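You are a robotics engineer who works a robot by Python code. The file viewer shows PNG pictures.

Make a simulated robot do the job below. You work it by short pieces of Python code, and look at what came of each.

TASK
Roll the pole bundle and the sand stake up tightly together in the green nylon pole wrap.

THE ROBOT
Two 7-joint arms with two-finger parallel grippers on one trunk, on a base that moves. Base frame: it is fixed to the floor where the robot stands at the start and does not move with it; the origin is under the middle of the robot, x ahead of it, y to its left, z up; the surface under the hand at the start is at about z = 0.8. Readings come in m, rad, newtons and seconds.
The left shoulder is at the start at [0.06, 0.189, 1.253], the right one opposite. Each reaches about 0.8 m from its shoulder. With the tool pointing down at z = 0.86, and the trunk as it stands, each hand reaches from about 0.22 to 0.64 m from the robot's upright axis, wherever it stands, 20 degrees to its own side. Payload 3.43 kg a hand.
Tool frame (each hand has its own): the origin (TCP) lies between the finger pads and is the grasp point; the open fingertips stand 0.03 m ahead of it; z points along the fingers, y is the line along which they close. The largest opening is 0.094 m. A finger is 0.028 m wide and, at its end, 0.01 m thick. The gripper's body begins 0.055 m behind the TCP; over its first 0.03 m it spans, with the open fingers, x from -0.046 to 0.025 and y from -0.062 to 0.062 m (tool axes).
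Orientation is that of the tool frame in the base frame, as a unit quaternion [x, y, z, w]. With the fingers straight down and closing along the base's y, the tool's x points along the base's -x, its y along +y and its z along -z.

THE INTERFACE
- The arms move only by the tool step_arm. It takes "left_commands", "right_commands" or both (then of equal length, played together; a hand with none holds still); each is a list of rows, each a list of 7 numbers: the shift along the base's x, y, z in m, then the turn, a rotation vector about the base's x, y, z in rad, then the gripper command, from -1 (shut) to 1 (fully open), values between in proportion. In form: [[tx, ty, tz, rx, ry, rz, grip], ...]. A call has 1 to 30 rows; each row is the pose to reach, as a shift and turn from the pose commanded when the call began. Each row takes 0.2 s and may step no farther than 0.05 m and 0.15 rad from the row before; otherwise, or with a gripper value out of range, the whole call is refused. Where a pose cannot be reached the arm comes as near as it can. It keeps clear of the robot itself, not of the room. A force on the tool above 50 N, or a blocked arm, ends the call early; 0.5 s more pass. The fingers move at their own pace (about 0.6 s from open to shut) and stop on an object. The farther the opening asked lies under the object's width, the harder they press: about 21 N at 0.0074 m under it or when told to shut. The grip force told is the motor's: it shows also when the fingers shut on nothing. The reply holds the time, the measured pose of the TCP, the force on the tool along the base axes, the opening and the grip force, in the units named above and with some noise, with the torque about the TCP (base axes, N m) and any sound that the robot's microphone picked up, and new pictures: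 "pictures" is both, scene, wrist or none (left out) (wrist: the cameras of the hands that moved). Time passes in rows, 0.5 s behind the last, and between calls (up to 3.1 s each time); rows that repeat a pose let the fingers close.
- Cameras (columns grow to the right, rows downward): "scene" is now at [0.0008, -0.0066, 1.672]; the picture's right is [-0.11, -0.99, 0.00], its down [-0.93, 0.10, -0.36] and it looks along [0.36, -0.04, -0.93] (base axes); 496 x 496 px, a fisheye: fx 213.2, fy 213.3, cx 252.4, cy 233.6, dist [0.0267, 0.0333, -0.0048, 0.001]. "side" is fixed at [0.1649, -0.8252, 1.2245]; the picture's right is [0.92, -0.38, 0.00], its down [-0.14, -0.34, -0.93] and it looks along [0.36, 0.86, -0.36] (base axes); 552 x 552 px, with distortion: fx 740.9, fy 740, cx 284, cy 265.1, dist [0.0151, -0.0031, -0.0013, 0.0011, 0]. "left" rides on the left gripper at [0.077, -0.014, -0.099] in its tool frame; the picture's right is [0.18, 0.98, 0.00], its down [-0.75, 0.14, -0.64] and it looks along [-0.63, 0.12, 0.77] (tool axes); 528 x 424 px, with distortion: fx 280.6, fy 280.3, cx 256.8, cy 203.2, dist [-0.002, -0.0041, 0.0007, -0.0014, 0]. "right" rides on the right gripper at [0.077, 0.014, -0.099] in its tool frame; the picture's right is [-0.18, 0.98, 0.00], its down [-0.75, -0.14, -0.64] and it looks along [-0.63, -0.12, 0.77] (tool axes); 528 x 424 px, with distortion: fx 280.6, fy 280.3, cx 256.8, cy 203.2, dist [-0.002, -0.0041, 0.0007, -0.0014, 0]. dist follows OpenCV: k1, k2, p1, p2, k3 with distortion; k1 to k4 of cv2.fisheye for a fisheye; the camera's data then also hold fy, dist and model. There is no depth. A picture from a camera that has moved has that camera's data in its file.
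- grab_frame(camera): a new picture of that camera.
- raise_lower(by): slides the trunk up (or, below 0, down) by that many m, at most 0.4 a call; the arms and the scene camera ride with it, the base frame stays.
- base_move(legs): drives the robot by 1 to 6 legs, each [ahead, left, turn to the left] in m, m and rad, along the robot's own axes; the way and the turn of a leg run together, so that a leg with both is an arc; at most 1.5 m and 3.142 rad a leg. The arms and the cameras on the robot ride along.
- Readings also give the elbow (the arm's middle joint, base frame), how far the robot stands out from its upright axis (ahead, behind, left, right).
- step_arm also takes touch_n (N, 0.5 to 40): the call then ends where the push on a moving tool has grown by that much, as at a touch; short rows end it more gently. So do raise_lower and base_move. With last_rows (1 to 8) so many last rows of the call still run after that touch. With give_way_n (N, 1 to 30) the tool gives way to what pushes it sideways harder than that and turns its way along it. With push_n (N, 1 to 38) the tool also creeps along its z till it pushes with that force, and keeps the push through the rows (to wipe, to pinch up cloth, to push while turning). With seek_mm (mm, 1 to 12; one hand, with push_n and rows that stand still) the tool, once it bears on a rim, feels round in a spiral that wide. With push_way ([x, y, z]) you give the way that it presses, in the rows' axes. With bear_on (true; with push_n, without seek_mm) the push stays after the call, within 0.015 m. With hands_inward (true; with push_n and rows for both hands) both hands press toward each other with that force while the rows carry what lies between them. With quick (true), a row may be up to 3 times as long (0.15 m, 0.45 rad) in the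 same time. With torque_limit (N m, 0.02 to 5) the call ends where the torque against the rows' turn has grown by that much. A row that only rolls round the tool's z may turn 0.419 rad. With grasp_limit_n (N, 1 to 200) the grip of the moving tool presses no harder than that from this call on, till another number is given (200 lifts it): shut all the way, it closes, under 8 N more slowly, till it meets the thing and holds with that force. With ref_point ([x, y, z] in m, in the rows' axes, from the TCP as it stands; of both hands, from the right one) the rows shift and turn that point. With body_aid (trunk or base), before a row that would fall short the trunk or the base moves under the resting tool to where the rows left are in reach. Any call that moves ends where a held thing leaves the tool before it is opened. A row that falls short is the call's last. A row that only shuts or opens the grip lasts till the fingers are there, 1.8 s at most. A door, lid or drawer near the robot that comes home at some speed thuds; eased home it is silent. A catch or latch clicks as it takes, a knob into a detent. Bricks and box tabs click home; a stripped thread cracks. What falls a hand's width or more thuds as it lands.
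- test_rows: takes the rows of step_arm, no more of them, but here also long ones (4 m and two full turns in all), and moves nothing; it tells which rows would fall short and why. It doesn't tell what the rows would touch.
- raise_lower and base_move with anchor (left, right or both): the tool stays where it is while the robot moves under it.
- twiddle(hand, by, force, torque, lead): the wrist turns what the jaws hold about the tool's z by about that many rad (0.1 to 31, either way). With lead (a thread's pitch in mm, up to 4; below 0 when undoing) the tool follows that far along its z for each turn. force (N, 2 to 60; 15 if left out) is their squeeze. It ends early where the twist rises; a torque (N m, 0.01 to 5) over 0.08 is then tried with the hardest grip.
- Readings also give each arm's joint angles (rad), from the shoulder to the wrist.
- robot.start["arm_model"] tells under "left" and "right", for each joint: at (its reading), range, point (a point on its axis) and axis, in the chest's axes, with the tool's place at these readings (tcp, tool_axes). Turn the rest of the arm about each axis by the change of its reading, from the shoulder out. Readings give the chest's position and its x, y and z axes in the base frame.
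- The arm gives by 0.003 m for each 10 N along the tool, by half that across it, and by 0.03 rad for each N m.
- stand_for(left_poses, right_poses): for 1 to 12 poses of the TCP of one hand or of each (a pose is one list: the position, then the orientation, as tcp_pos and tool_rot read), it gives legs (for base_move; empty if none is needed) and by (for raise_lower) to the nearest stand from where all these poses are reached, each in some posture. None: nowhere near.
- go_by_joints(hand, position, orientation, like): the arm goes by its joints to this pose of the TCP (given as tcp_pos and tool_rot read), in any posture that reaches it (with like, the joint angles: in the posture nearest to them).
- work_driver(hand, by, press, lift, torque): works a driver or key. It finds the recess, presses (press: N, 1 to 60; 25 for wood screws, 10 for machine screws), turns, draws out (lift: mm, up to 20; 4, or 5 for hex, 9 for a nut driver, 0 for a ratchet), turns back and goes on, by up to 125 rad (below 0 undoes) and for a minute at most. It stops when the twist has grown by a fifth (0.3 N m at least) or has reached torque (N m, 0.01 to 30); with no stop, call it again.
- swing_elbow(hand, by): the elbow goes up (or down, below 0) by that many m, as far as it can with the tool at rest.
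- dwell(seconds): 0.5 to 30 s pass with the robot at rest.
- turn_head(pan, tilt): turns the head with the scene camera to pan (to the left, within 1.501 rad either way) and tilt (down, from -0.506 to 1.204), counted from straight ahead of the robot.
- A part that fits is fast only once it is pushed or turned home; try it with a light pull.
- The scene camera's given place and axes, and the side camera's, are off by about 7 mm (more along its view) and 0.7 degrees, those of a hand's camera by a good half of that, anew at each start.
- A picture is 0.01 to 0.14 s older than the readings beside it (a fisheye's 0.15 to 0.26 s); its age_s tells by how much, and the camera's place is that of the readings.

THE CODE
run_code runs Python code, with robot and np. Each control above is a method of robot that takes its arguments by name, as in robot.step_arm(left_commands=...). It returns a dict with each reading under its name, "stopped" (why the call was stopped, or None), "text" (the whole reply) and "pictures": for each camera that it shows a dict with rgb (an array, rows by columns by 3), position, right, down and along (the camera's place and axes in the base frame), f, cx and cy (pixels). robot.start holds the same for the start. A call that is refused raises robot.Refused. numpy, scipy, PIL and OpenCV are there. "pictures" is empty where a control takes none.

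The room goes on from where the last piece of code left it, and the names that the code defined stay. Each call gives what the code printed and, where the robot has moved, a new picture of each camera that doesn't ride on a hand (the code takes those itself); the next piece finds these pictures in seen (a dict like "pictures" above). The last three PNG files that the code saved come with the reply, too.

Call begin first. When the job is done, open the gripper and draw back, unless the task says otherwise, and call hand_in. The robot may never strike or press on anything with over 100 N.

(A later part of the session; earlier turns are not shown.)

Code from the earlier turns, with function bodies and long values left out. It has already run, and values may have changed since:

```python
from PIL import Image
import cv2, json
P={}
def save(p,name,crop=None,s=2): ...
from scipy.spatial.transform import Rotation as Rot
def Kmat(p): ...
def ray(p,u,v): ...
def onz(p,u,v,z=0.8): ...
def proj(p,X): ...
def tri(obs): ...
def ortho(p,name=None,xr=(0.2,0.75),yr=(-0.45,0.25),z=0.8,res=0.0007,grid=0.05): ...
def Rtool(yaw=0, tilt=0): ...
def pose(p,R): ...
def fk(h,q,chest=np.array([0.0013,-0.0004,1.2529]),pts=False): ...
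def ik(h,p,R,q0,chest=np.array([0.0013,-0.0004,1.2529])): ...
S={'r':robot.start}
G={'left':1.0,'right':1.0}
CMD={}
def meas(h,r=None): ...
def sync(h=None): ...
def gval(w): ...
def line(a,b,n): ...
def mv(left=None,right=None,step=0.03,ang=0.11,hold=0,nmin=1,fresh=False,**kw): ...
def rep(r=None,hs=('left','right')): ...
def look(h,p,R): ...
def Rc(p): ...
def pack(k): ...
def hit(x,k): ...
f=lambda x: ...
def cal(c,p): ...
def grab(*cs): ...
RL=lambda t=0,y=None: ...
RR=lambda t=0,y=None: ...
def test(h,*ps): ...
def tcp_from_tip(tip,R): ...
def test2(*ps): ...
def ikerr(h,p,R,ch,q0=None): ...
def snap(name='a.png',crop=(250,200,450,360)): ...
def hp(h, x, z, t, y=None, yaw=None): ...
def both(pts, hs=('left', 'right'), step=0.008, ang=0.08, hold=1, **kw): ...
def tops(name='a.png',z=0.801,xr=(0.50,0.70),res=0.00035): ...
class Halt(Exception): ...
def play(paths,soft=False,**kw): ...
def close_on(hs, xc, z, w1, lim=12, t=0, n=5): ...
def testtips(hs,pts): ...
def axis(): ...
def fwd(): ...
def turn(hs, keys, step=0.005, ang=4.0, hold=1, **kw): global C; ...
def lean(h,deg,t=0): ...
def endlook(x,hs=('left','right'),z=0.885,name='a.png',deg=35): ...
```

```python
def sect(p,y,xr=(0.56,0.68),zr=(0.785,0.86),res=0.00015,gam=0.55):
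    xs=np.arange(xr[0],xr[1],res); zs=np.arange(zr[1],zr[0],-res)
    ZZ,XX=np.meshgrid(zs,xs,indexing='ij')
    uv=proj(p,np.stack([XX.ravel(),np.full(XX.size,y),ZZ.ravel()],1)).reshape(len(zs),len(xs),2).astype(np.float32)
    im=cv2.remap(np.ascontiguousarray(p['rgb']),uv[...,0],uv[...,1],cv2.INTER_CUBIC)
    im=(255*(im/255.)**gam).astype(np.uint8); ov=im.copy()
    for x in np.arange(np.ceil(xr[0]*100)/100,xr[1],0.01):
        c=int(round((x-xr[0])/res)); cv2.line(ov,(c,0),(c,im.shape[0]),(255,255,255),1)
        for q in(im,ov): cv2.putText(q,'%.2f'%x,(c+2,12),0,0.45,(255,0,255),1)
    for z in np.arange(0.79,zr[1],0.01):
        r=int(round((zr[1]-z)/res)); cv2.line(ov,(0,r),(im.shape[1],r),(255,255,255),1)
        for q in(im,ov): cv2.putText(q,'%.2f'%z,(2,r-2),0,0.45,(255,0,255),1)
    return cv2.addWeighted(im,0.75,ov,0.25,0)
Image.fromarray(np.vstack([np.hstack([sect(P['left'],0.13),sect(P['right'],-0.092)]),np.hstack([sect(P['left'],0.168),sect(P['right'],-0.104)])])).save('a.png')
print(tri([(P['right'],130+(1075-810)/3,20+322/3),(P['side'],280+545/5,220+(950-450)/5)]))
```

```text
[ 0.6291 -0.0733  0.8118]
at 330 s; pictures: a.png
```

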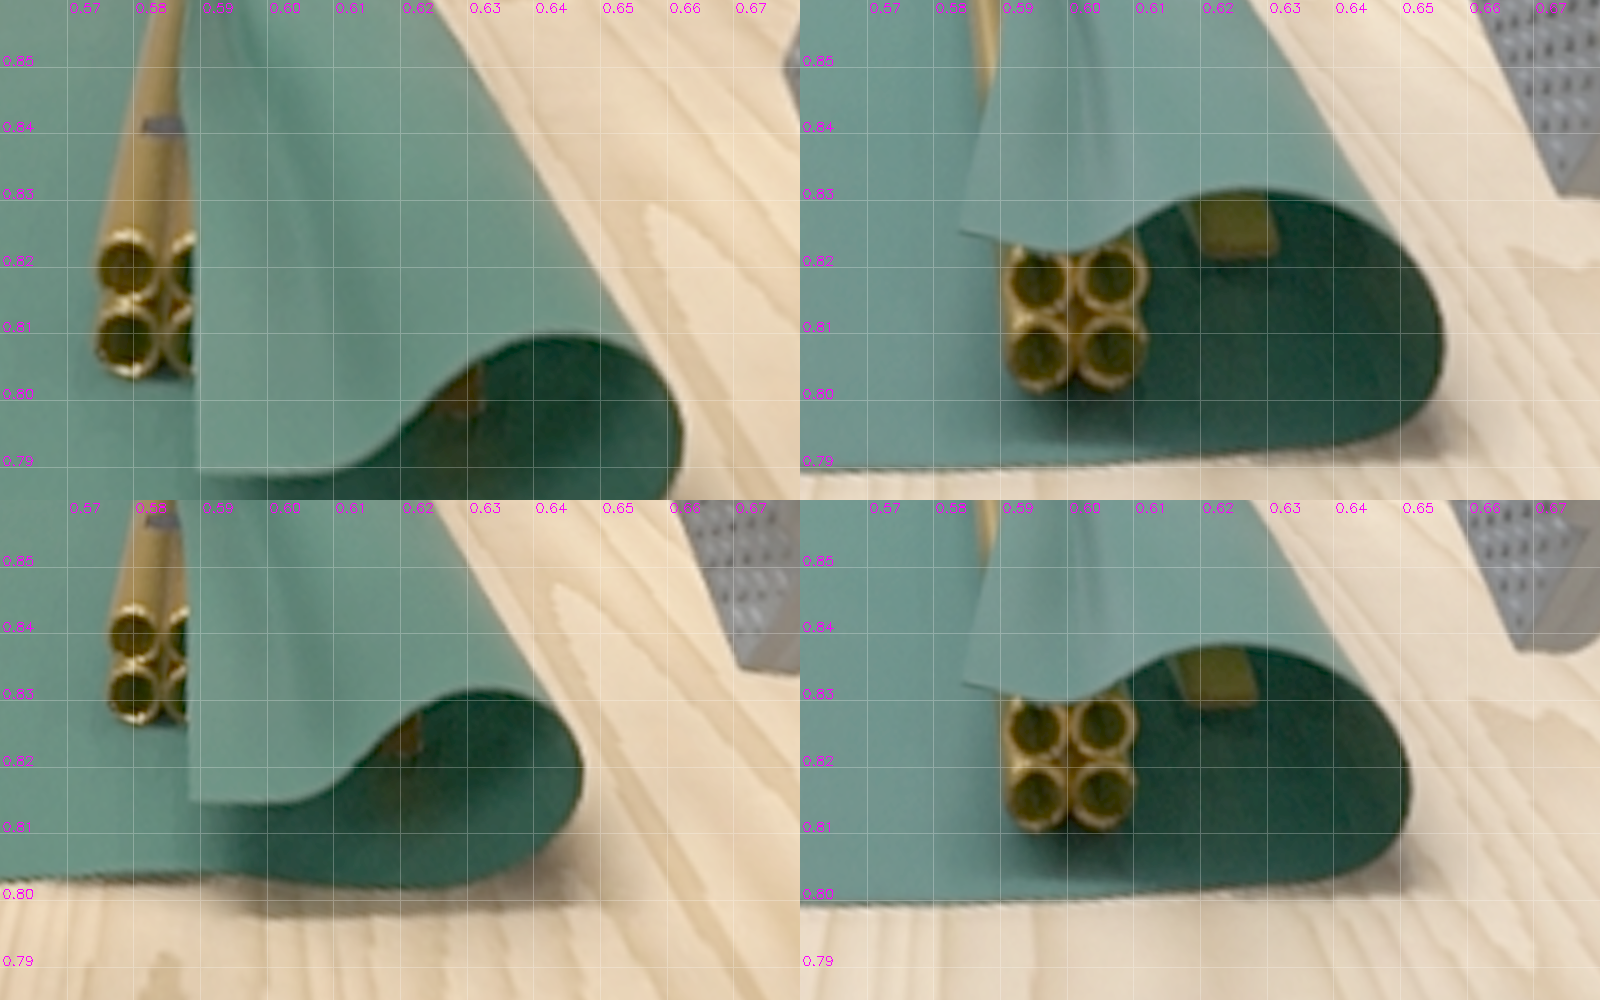

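```python
mv(left=([0.60,0.17,0.95],RL(0),1),right=([0.56,-0.16,0.96],RR(0),1),ang=0.06,step=0.02,verbose=False)
mv(left=([0.620,0.016,0.89],RL(0),1),step=0.02,verbose=False)
mv(left=([0.620,0.016,0.836],RL(0),1),step=0.008,hold=1,touch_n=3)
mv(left=([0.626,0.016,0.836],RL(0),1),step=0.002,verbose=False)
mv(left=([0.644,0.031,0.836],RL(0),1),step=0.0015,hold=1)
mv(left=([0.638,0.031,0.836],RL(0),1),step=0.003,verbose=False)
mv(left=([0.636,0.031,0.90],RL(0),1),step=0.012,verbose=False)
mv(left=([0.60,0.15,0.95],RL(0),1),step=0.02,verbose=False)
endlook(0.605,name='b.png')
Image.fromarray(np.vstack([np.hstack([sect(P['left'],0.14),sect(P['right'],-0.08)]),np.hstack([sect(P['left'],0.168),sect(P['right'],-0.104)])])).save('a.png')
```

```text
l p [0.622  0.0147 0.8353] tilt -0.3 zy -0.00 y [1.   0.03 0.01] F [-0.2, -0.3, 0.4] T [0.0, 0.05, -0.01] open 0.0941 gf 0.0
l p [0.6454 0.0299 0.8355] tilt -0.3 zy -0.00 y [1.   0.03 0.01] F [0.0, 0.0, 0.4] T [-0.05, 0.02, -0.04] open 0.0941 gf 0.1
at 350 s; pictures: scene, side, b.png, a.png
```

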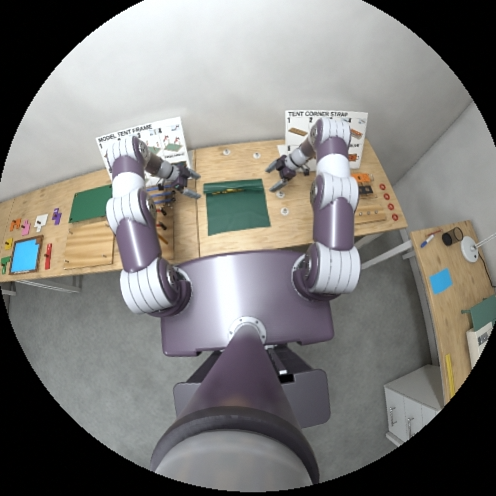

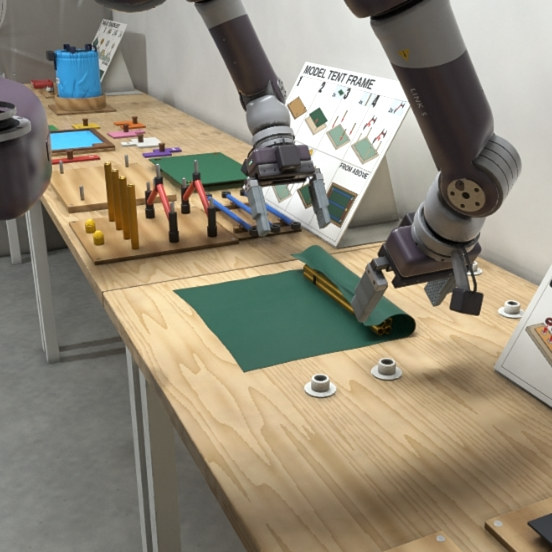

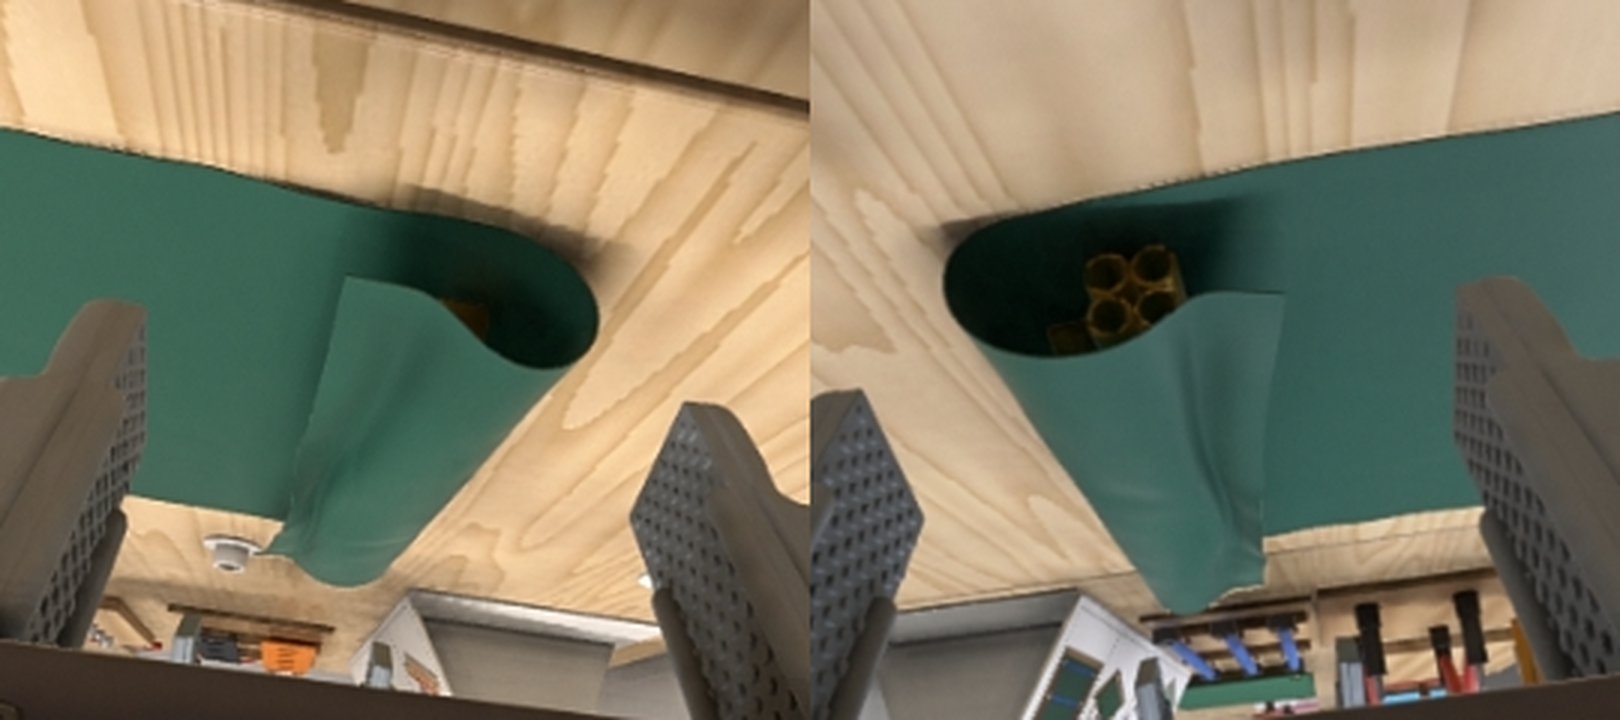

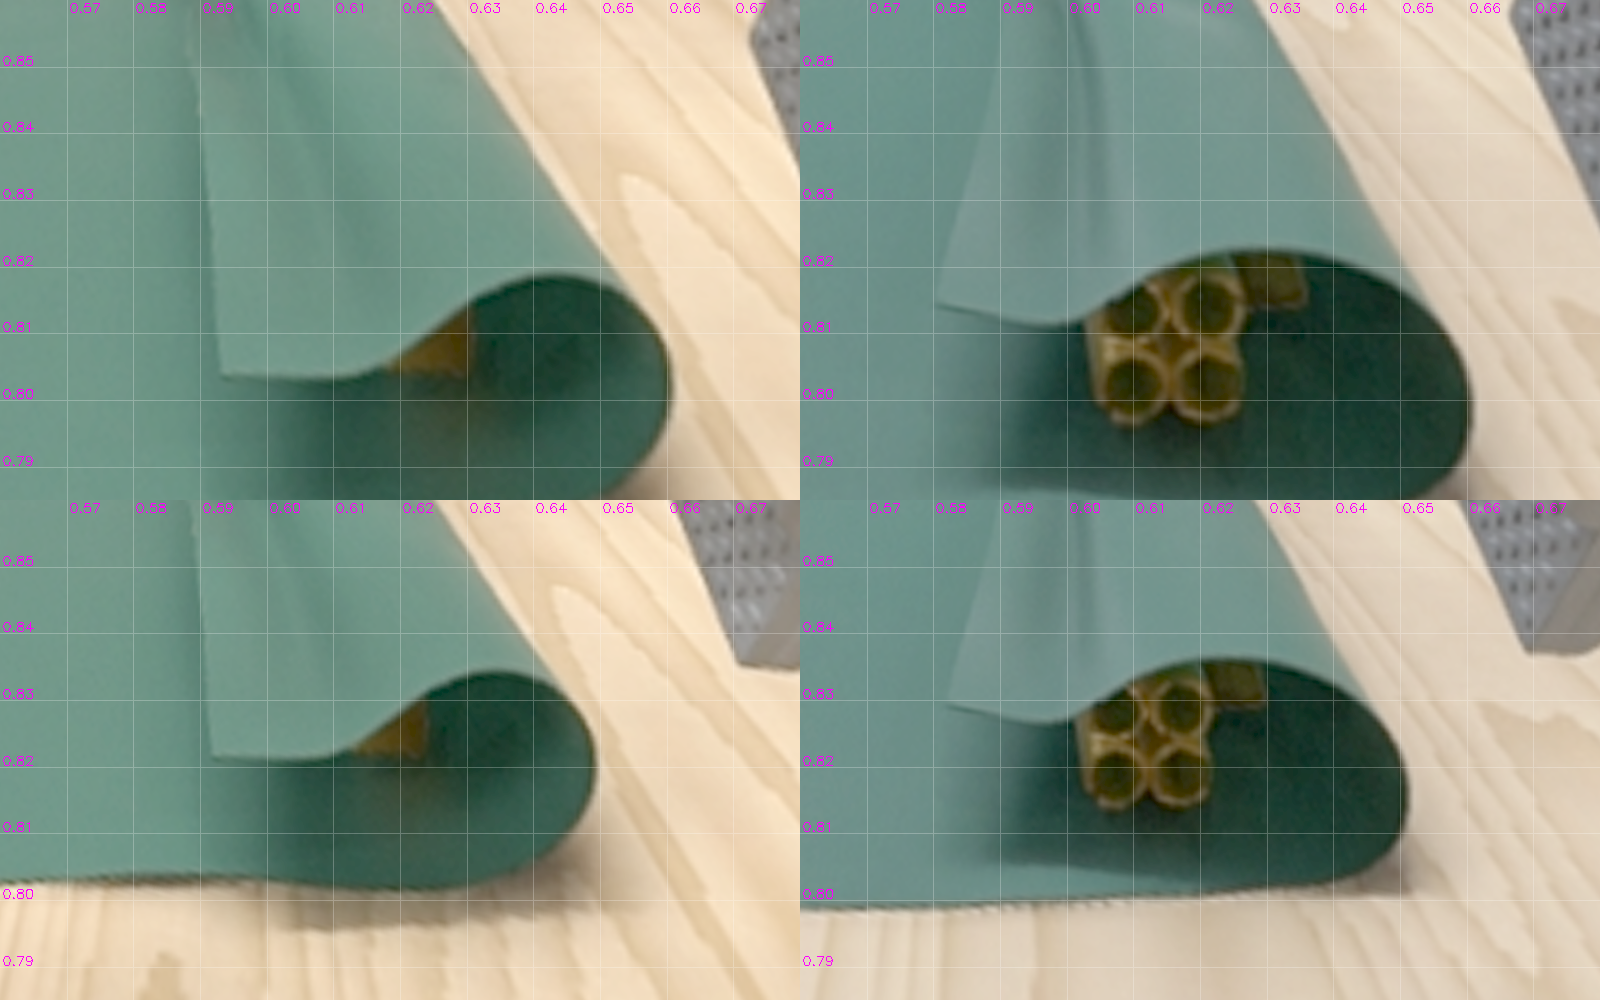

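```python
mv(left=([0.60,0.17,0.95],RL(0),1),right=([0.56,-0.16,0.96],RR(0),1),ang=0.06,step=0.02,verbose=False)
mv(left=([0.626,0.024,0.89],RL(0),1),step=0.02,verbose=False)
mv(left=([0.626,0.024,0.836],RL(0),1),step=0.008,hold=1,touch_n=3)
mv(left=([0.643,0.024,0.836],RL(0),1),step=0.003,verbose=False)
mv(left=([0.652,0.036,0.836],RL(0),1),step=0.001,hold=1)
mv(left=([0.636,0.036,0.836],RL(0),1),step=0.003,verbose=False)
mv(left=([0.632,0.036,0.90],RL(0),1),step=0.012,verbose=False)
mv(left=([0.60,0.15,0.95],RL(0),1),step=0.02,verbose=False)
endlook(0.605,name='b.png')
Image.fromarray(np.vstack([np.hstack([sect(P['left'],0.14),sect(P['right'],-0.08)]),np.hstack([sect(P['left'],0.168),sect(P['right'],-0.104)])])).save('a.png')
```

```text
l p [0.6274 0.0225 0.8357] tilt -0.5 zy -0.00 y [1.   0.03 0.01] F [0.4, -0.1, -0.6] T [0.0, 0.01, -0.02] open 0.0941 gf 0.1
l p [0.6536 0.0352 0.8351] tilt -0.4 zy -0.00 y [1.   0.03 0.01] F [1.2, 0.1, -0.4] T [0.01, -0.02, 0.02] open 0.0941 gf 0.1
at 372 s; pictures: scene, side, b.png, a.png
```

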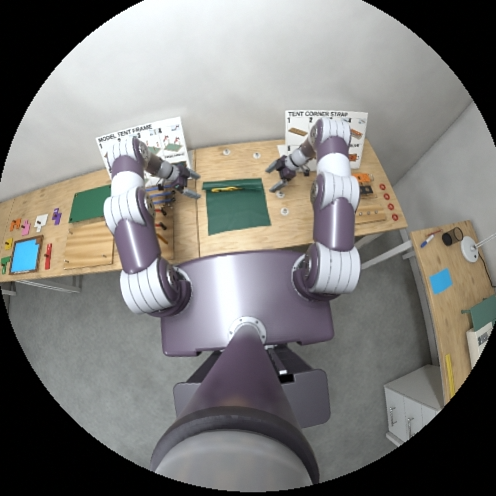

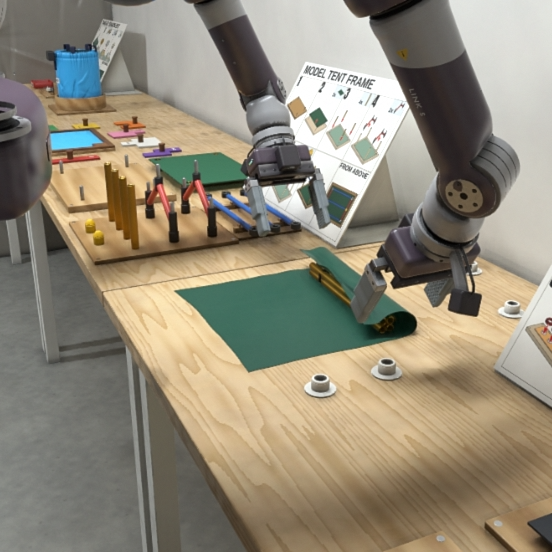

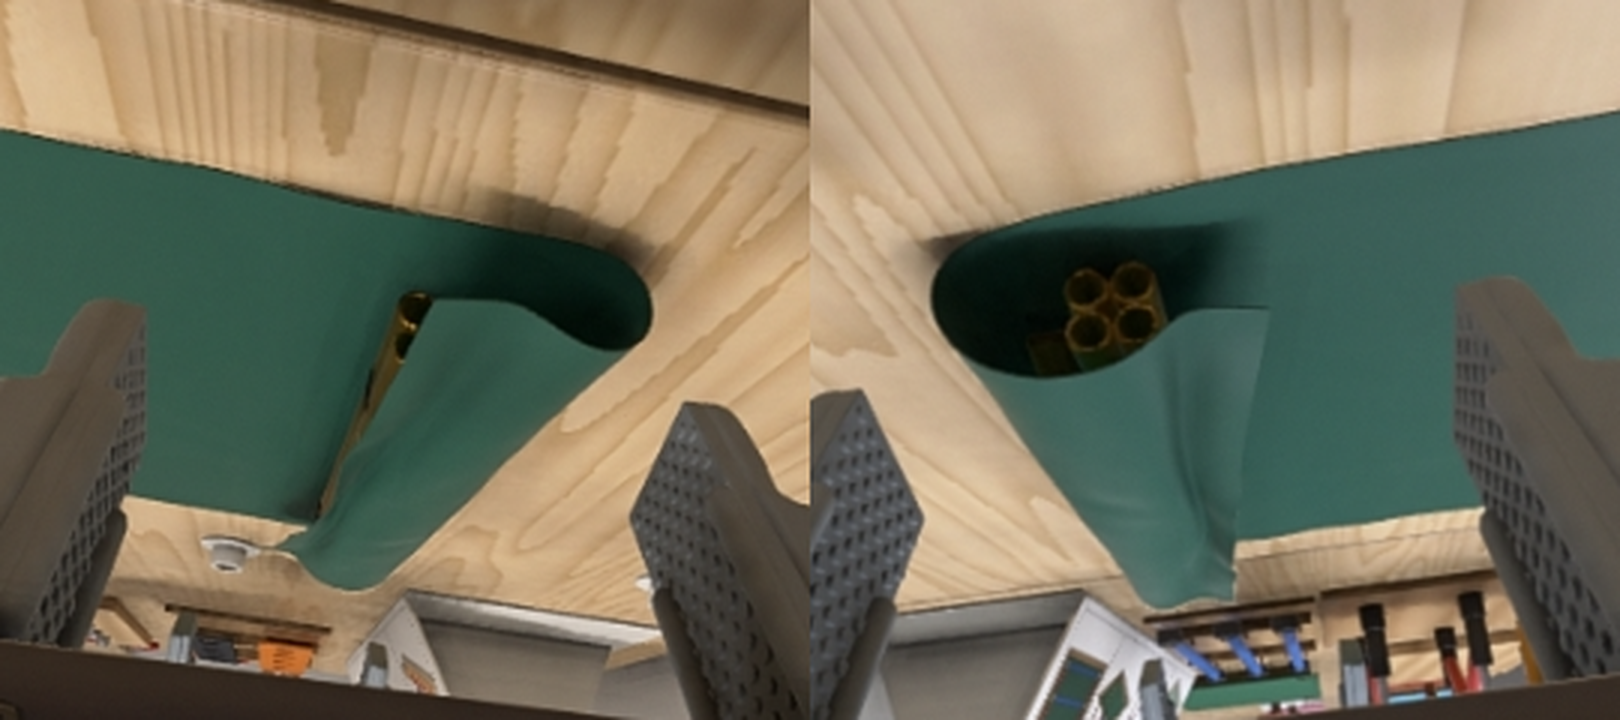

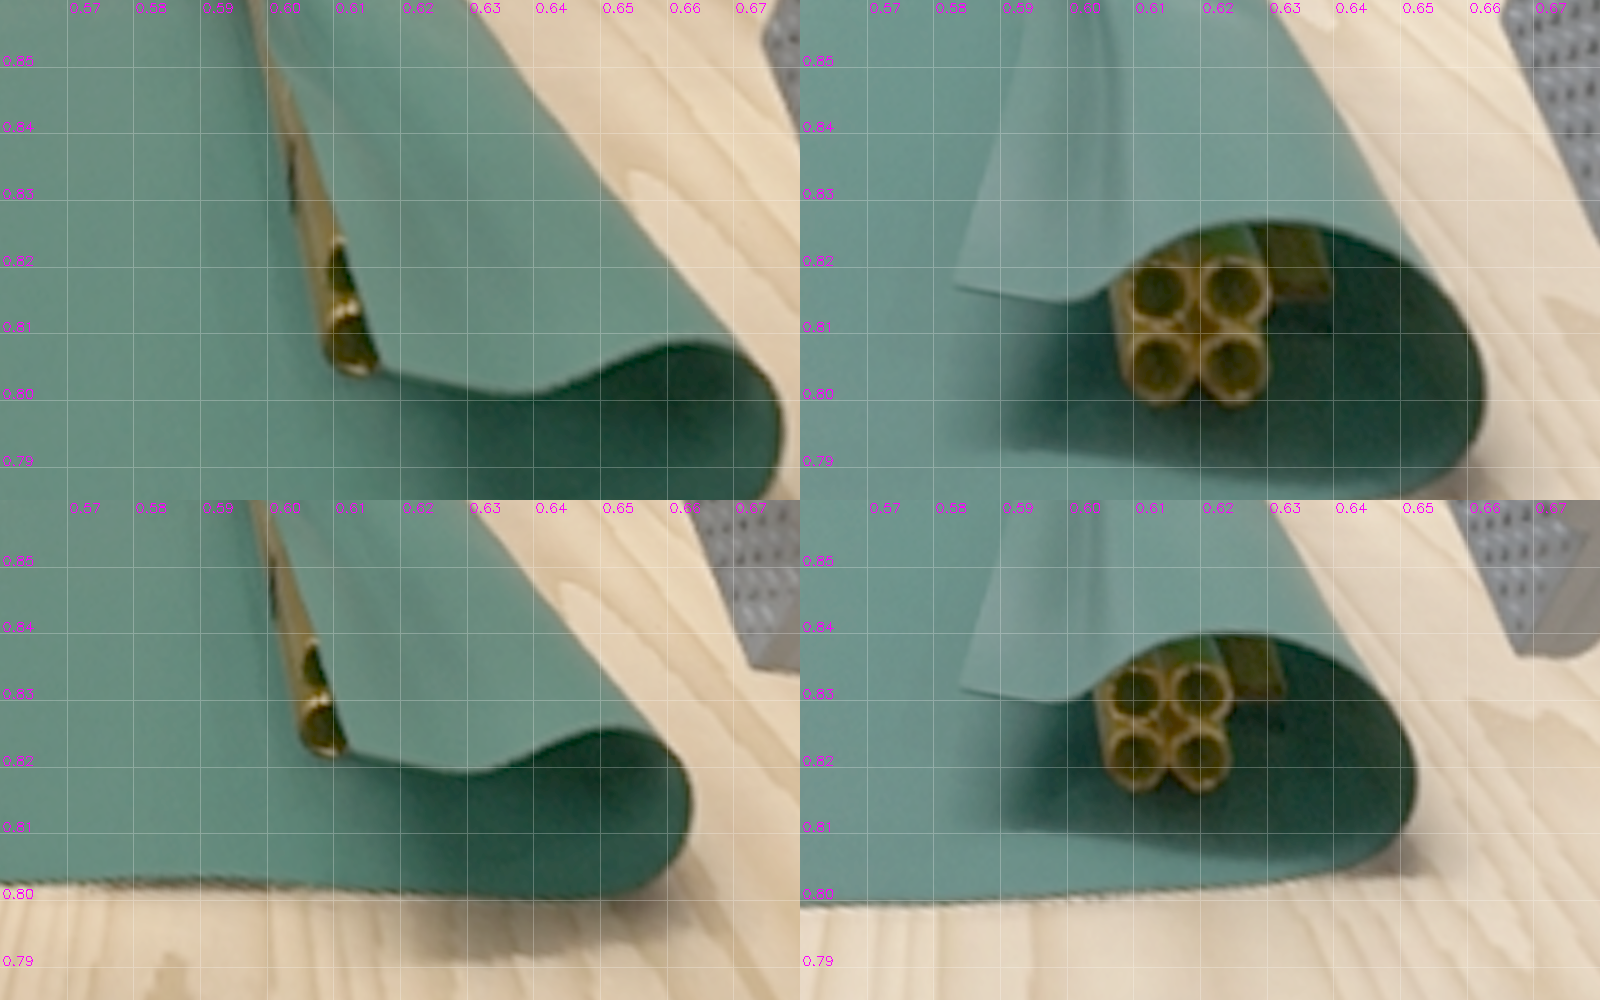

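```python
mv(left=([0.55,0.15,0.97],RL(0),1),right=([0.55,-0.09,0.97],RR(0),1),ang=0.06,step=0.02,verbose=False,hold=2)
grab('left','right','side')
kw=dict(xr=(0.38,0.69),yr=(-0.14,0.21),res=0.00045,grid=0.02,z=0.801)
Image.fromarray(np.hstack([ortho(P['left'],**kw),ortho(P['right'],**kw)])).save('a.png')
YAW=0.5;YL,YR_=0.097,-0.037
both([(0.630,0.87,0,1)],step=0.015,hold=0,verbose=False)
both([(0.630,0.812,0,1)],step=0.008,hold=1)
both([(0.604,0.812,0,1)],step=0.003,hold=1)
snap('b.png',crop=(280,220,450,360))
```

```text
l p [0.6301 0.0977 0.8418] tilt -0.3 zy -0.00 y [1.   0.01 0.01] F [-1.0, 0.7, -0.8] T [0.02, 0.04, -0.01] open 0.0941 gf 0.1
r p [ 0.6306 -0.036   0.8412] tilt 0.3 zy -0.00 y [-1.   -0.01  0.01] F [-0.7, -0.2, 0.1] T [0.04, -0.02, 0.0] open 0.0936 gf 0.0
l p [0.6054 0.0972 0.841 ] tilt -0.3 zy -0.00 y [1.   0.01 0.01] F [0.2, 0.7, -0.1] T [0.02, 0.01, 0.0] open 0.0941 gf 0.1
r p [ 0.6044 -0.0362  0.8415] tilt 0.2 zy -0.00 y [-1.   -0.01  0.  ] F [-0.7, -0.6, 0.2] T [0.02, 0.02, -0.01] open 0.0936 gf 0.0
at 382 s; pictures: scene, side, a.png, b.png
```

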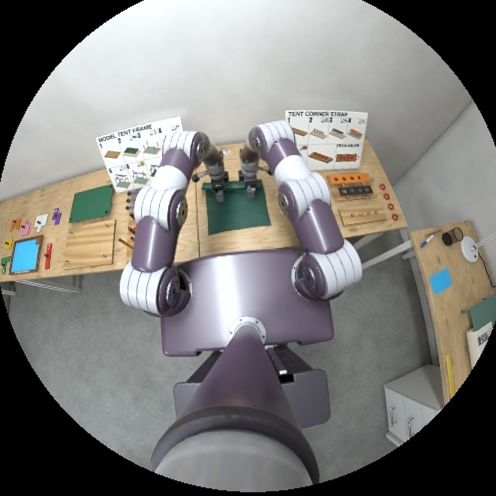

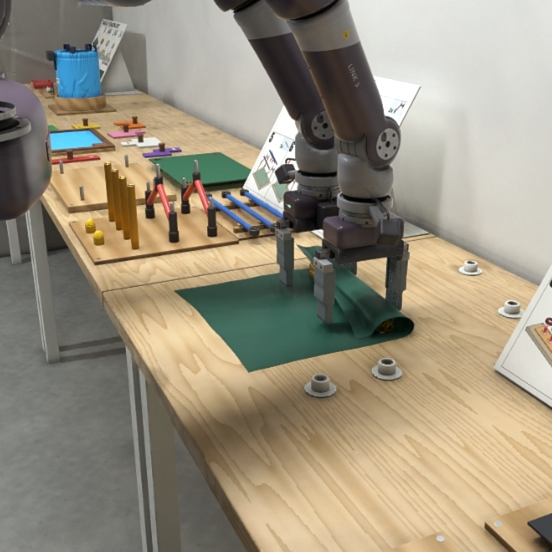

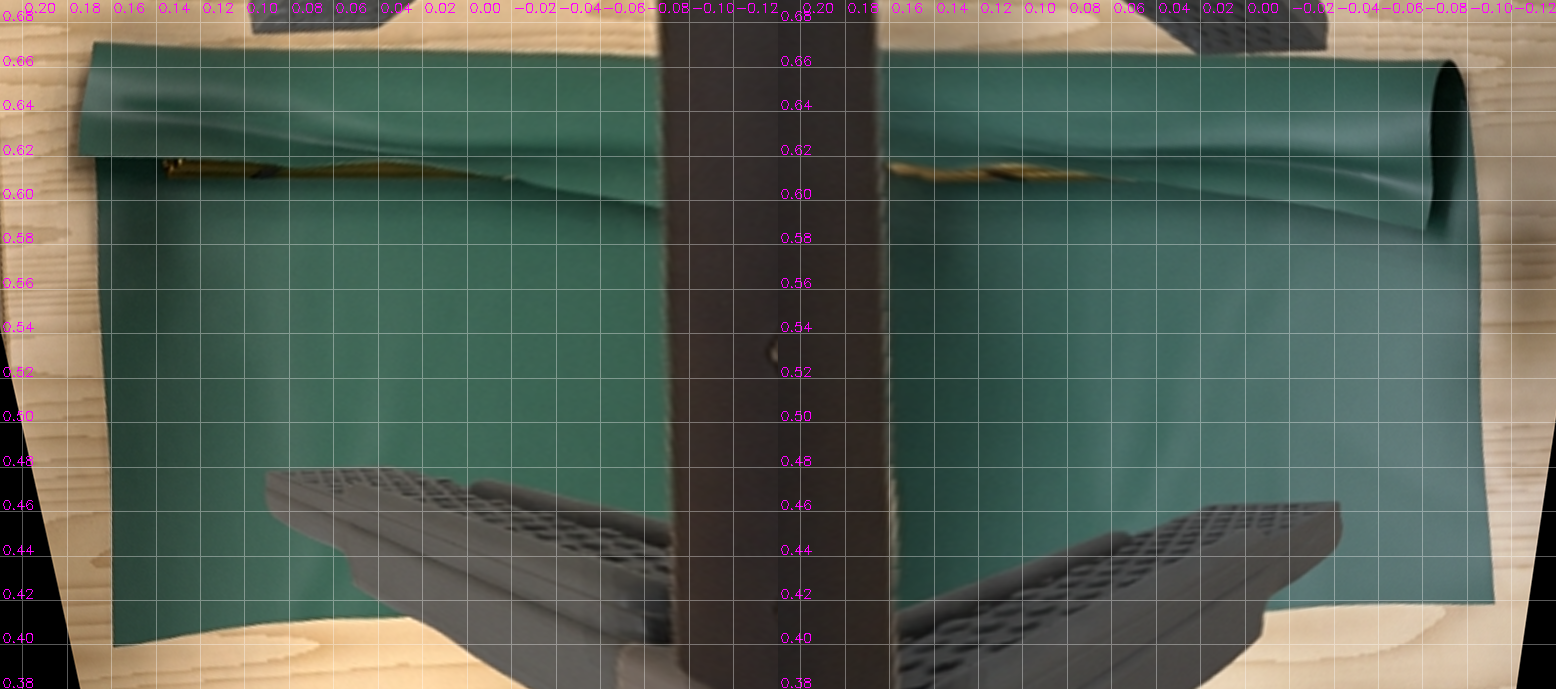

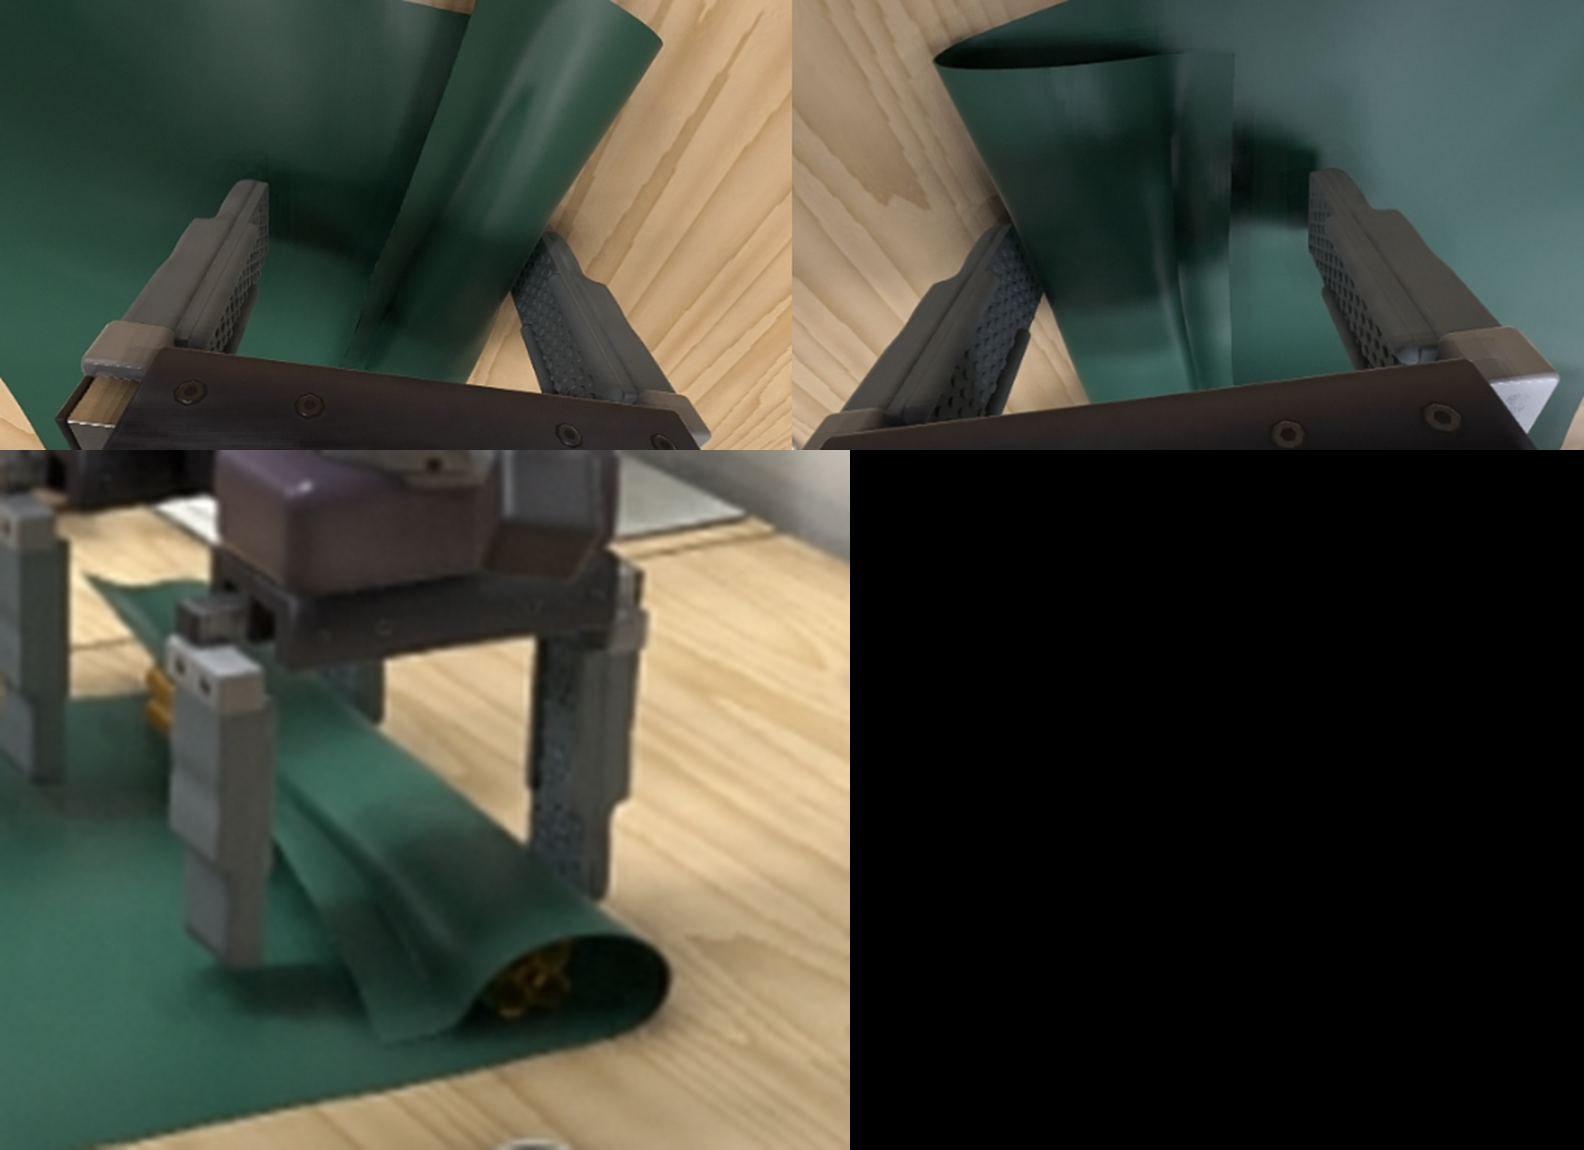

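```python
mv(left=([0.594,YL,0.840],RL(0,2.3),1),step=0.002,hold=1)
YAW=2.3
mv(left=(CMD['left'][0]+[0.008,0,0],None,None),right=(CMD['right'][0]+[0.004,0,0],None,None),step=0.004,verbose=False)
both([(0.606,0.86,0,1)],step=0.01,hold=0,verbose=False)
w=0.066
both([(0.626+w/2,0.862,0,gval(w))],step=0.008,hold=1)
snap('a.png',crop=(280,220,450,360))
both([(0.626+w/2,0.838,0,None),(0.622+w/2,0.829,0,None),(0.609+w/2,0.8275,0,None)],step=0.003,hold=1)
snap('b.png',crop=(280,220,450,360))
```

```text
l p [0.5954 0.0959 0.8393] tilt -0.3 zy -0.00 y [1.   0.04 0.01] F [0.5, -0.2, 0.0] T [0.0, -0.01, 0.03] open 0.0941 gf 0.1
l p [0.657  0.0967 0.8934] tilt -0.1 zy -0.00 y [1.   0.05 0.  ] F [0.1, 0.1, -0.7] T [-0.01, -0.01, 0.01] open 0.0659 gf 0.0
r p [ 0.6612 -0.0362  0.8915] tilt 0.1 zy -0.00 y [-1.   -0.05  0.  ] F [-0.7, 0.9, 0.1] T [-0.02, -0.03, -0.03] open 0.0664 gf 0.0
l p [0.6406 0.0967 0.8569] tilt -0.2 zy -0.00 y [1.   0.05 0.  ] F [0.3, 0.3, -0.8] T [-0.03, 0.01, 0.02] open 0.0659 gf 0.1
r p [ 0.6441 -0.0366  0.8554] tilt 0.1 zy -0.00 y [-1.   -0.05  0.  ] F [-0.5, -0.2, -0.4] T [-0.03, -0.03, -0.02] open 0.0664 gf 0.0
at 392 s; pictures: scene, side, a.png, b.png
```

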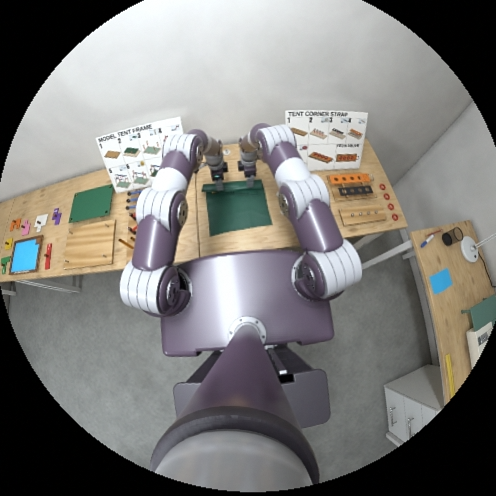

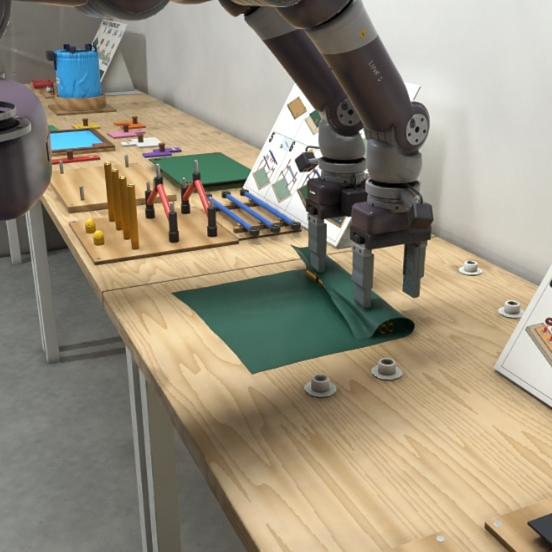

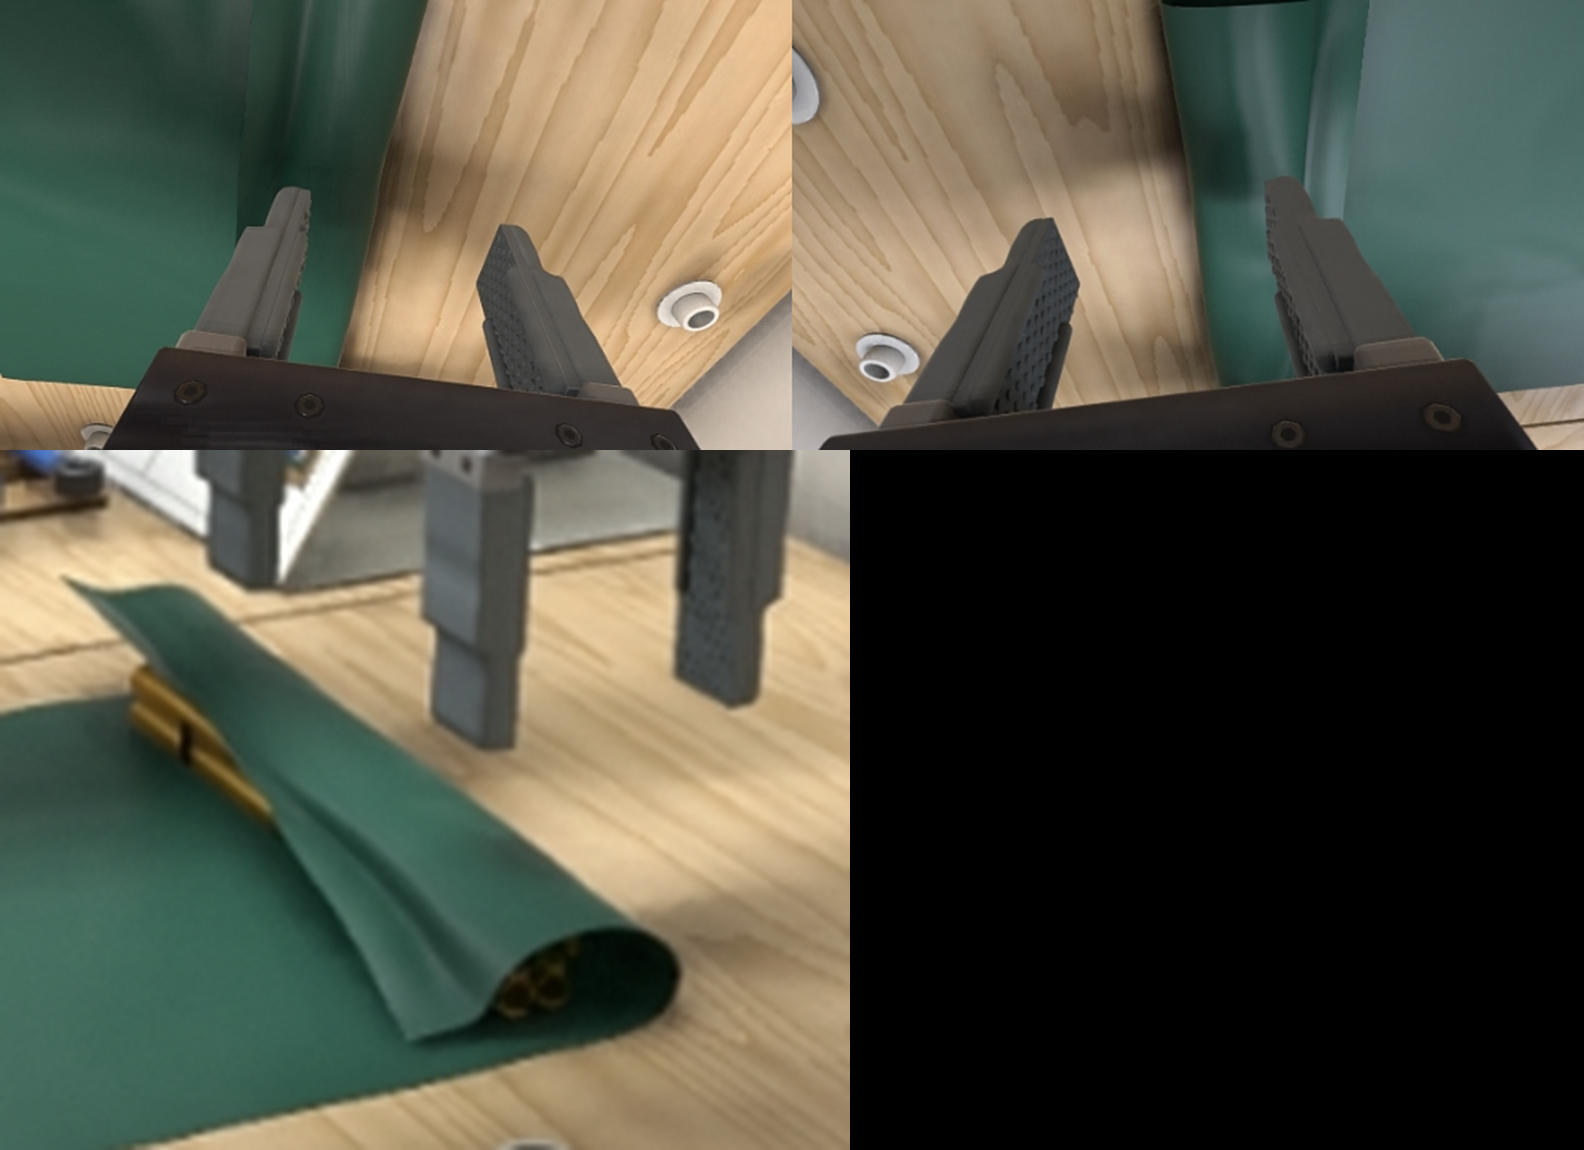

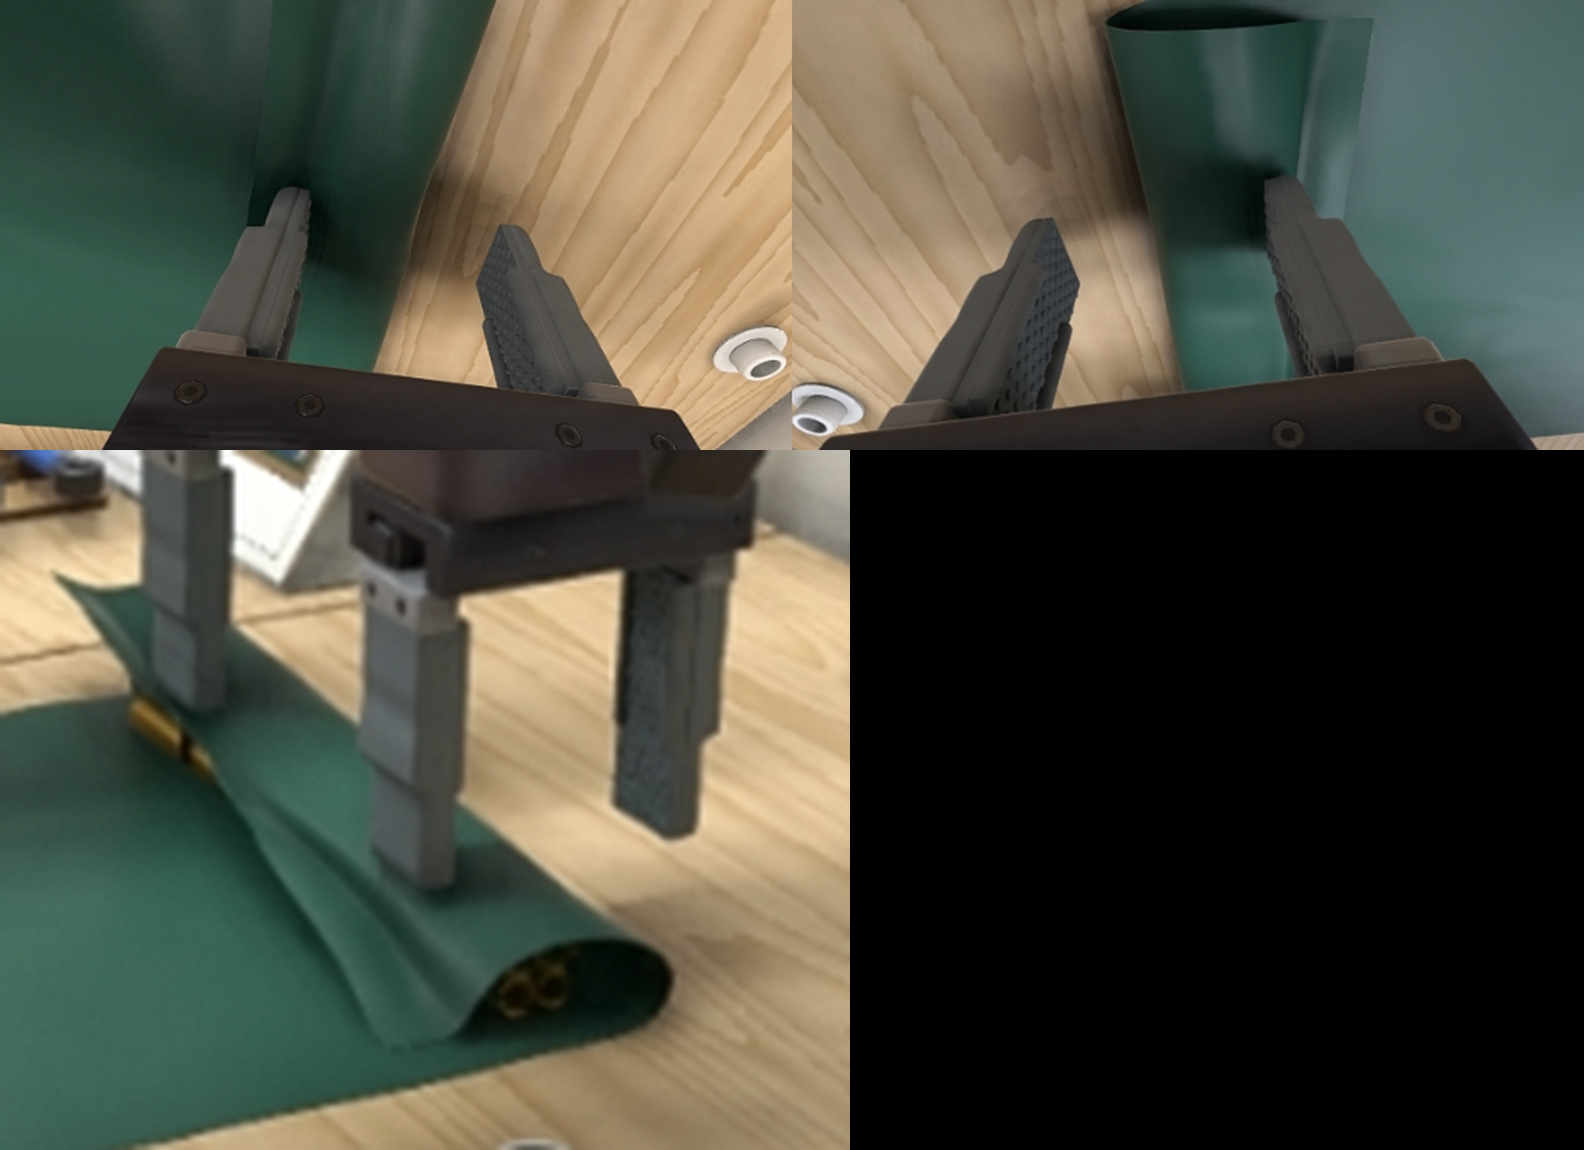

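```python
print(onz(P['side'],383,329,0.8067),onz(P['side'],280+185/5,220+(745-450)/5,0.8125))
print(onz(P['side'],252,372,0.8),onz(P['side'],173,293,0.8))
both([(0.603+w/2,0.824,0,None),(0.601+w/2,0.817,0,None),(0.601+w/2,0.8045,0,None)],step=0.002,hold=1)
snap('b.png',crop=(280,220,450,360))
```

```text
[ 0.6146 -0.0827  0.8067] [0.6016 0.092  0.8125]
[ 0.4227 -0.113   0.8   ] [0.3966 0.1497 0.8   ]
l p [0.6322 0.0979 0.8362] tilt -0.1 zy -0.00 y [1.   0.05 0.  ] F [0.7, -0.4, 1.5] T [-0.02, 0.04, 0.02] open 0.066 gf 0.1
r p [ 0.6375 -0.0368  0.8338] tilt 0.1 zy -0.00 y [-1.   -0.05  0.  ] F [0.5, 0.9, 0.9] T [0.01, 0.05, -0.01] open 0.0663 gf 0.2
at 395 s; pictures: scene, side, b.png
```

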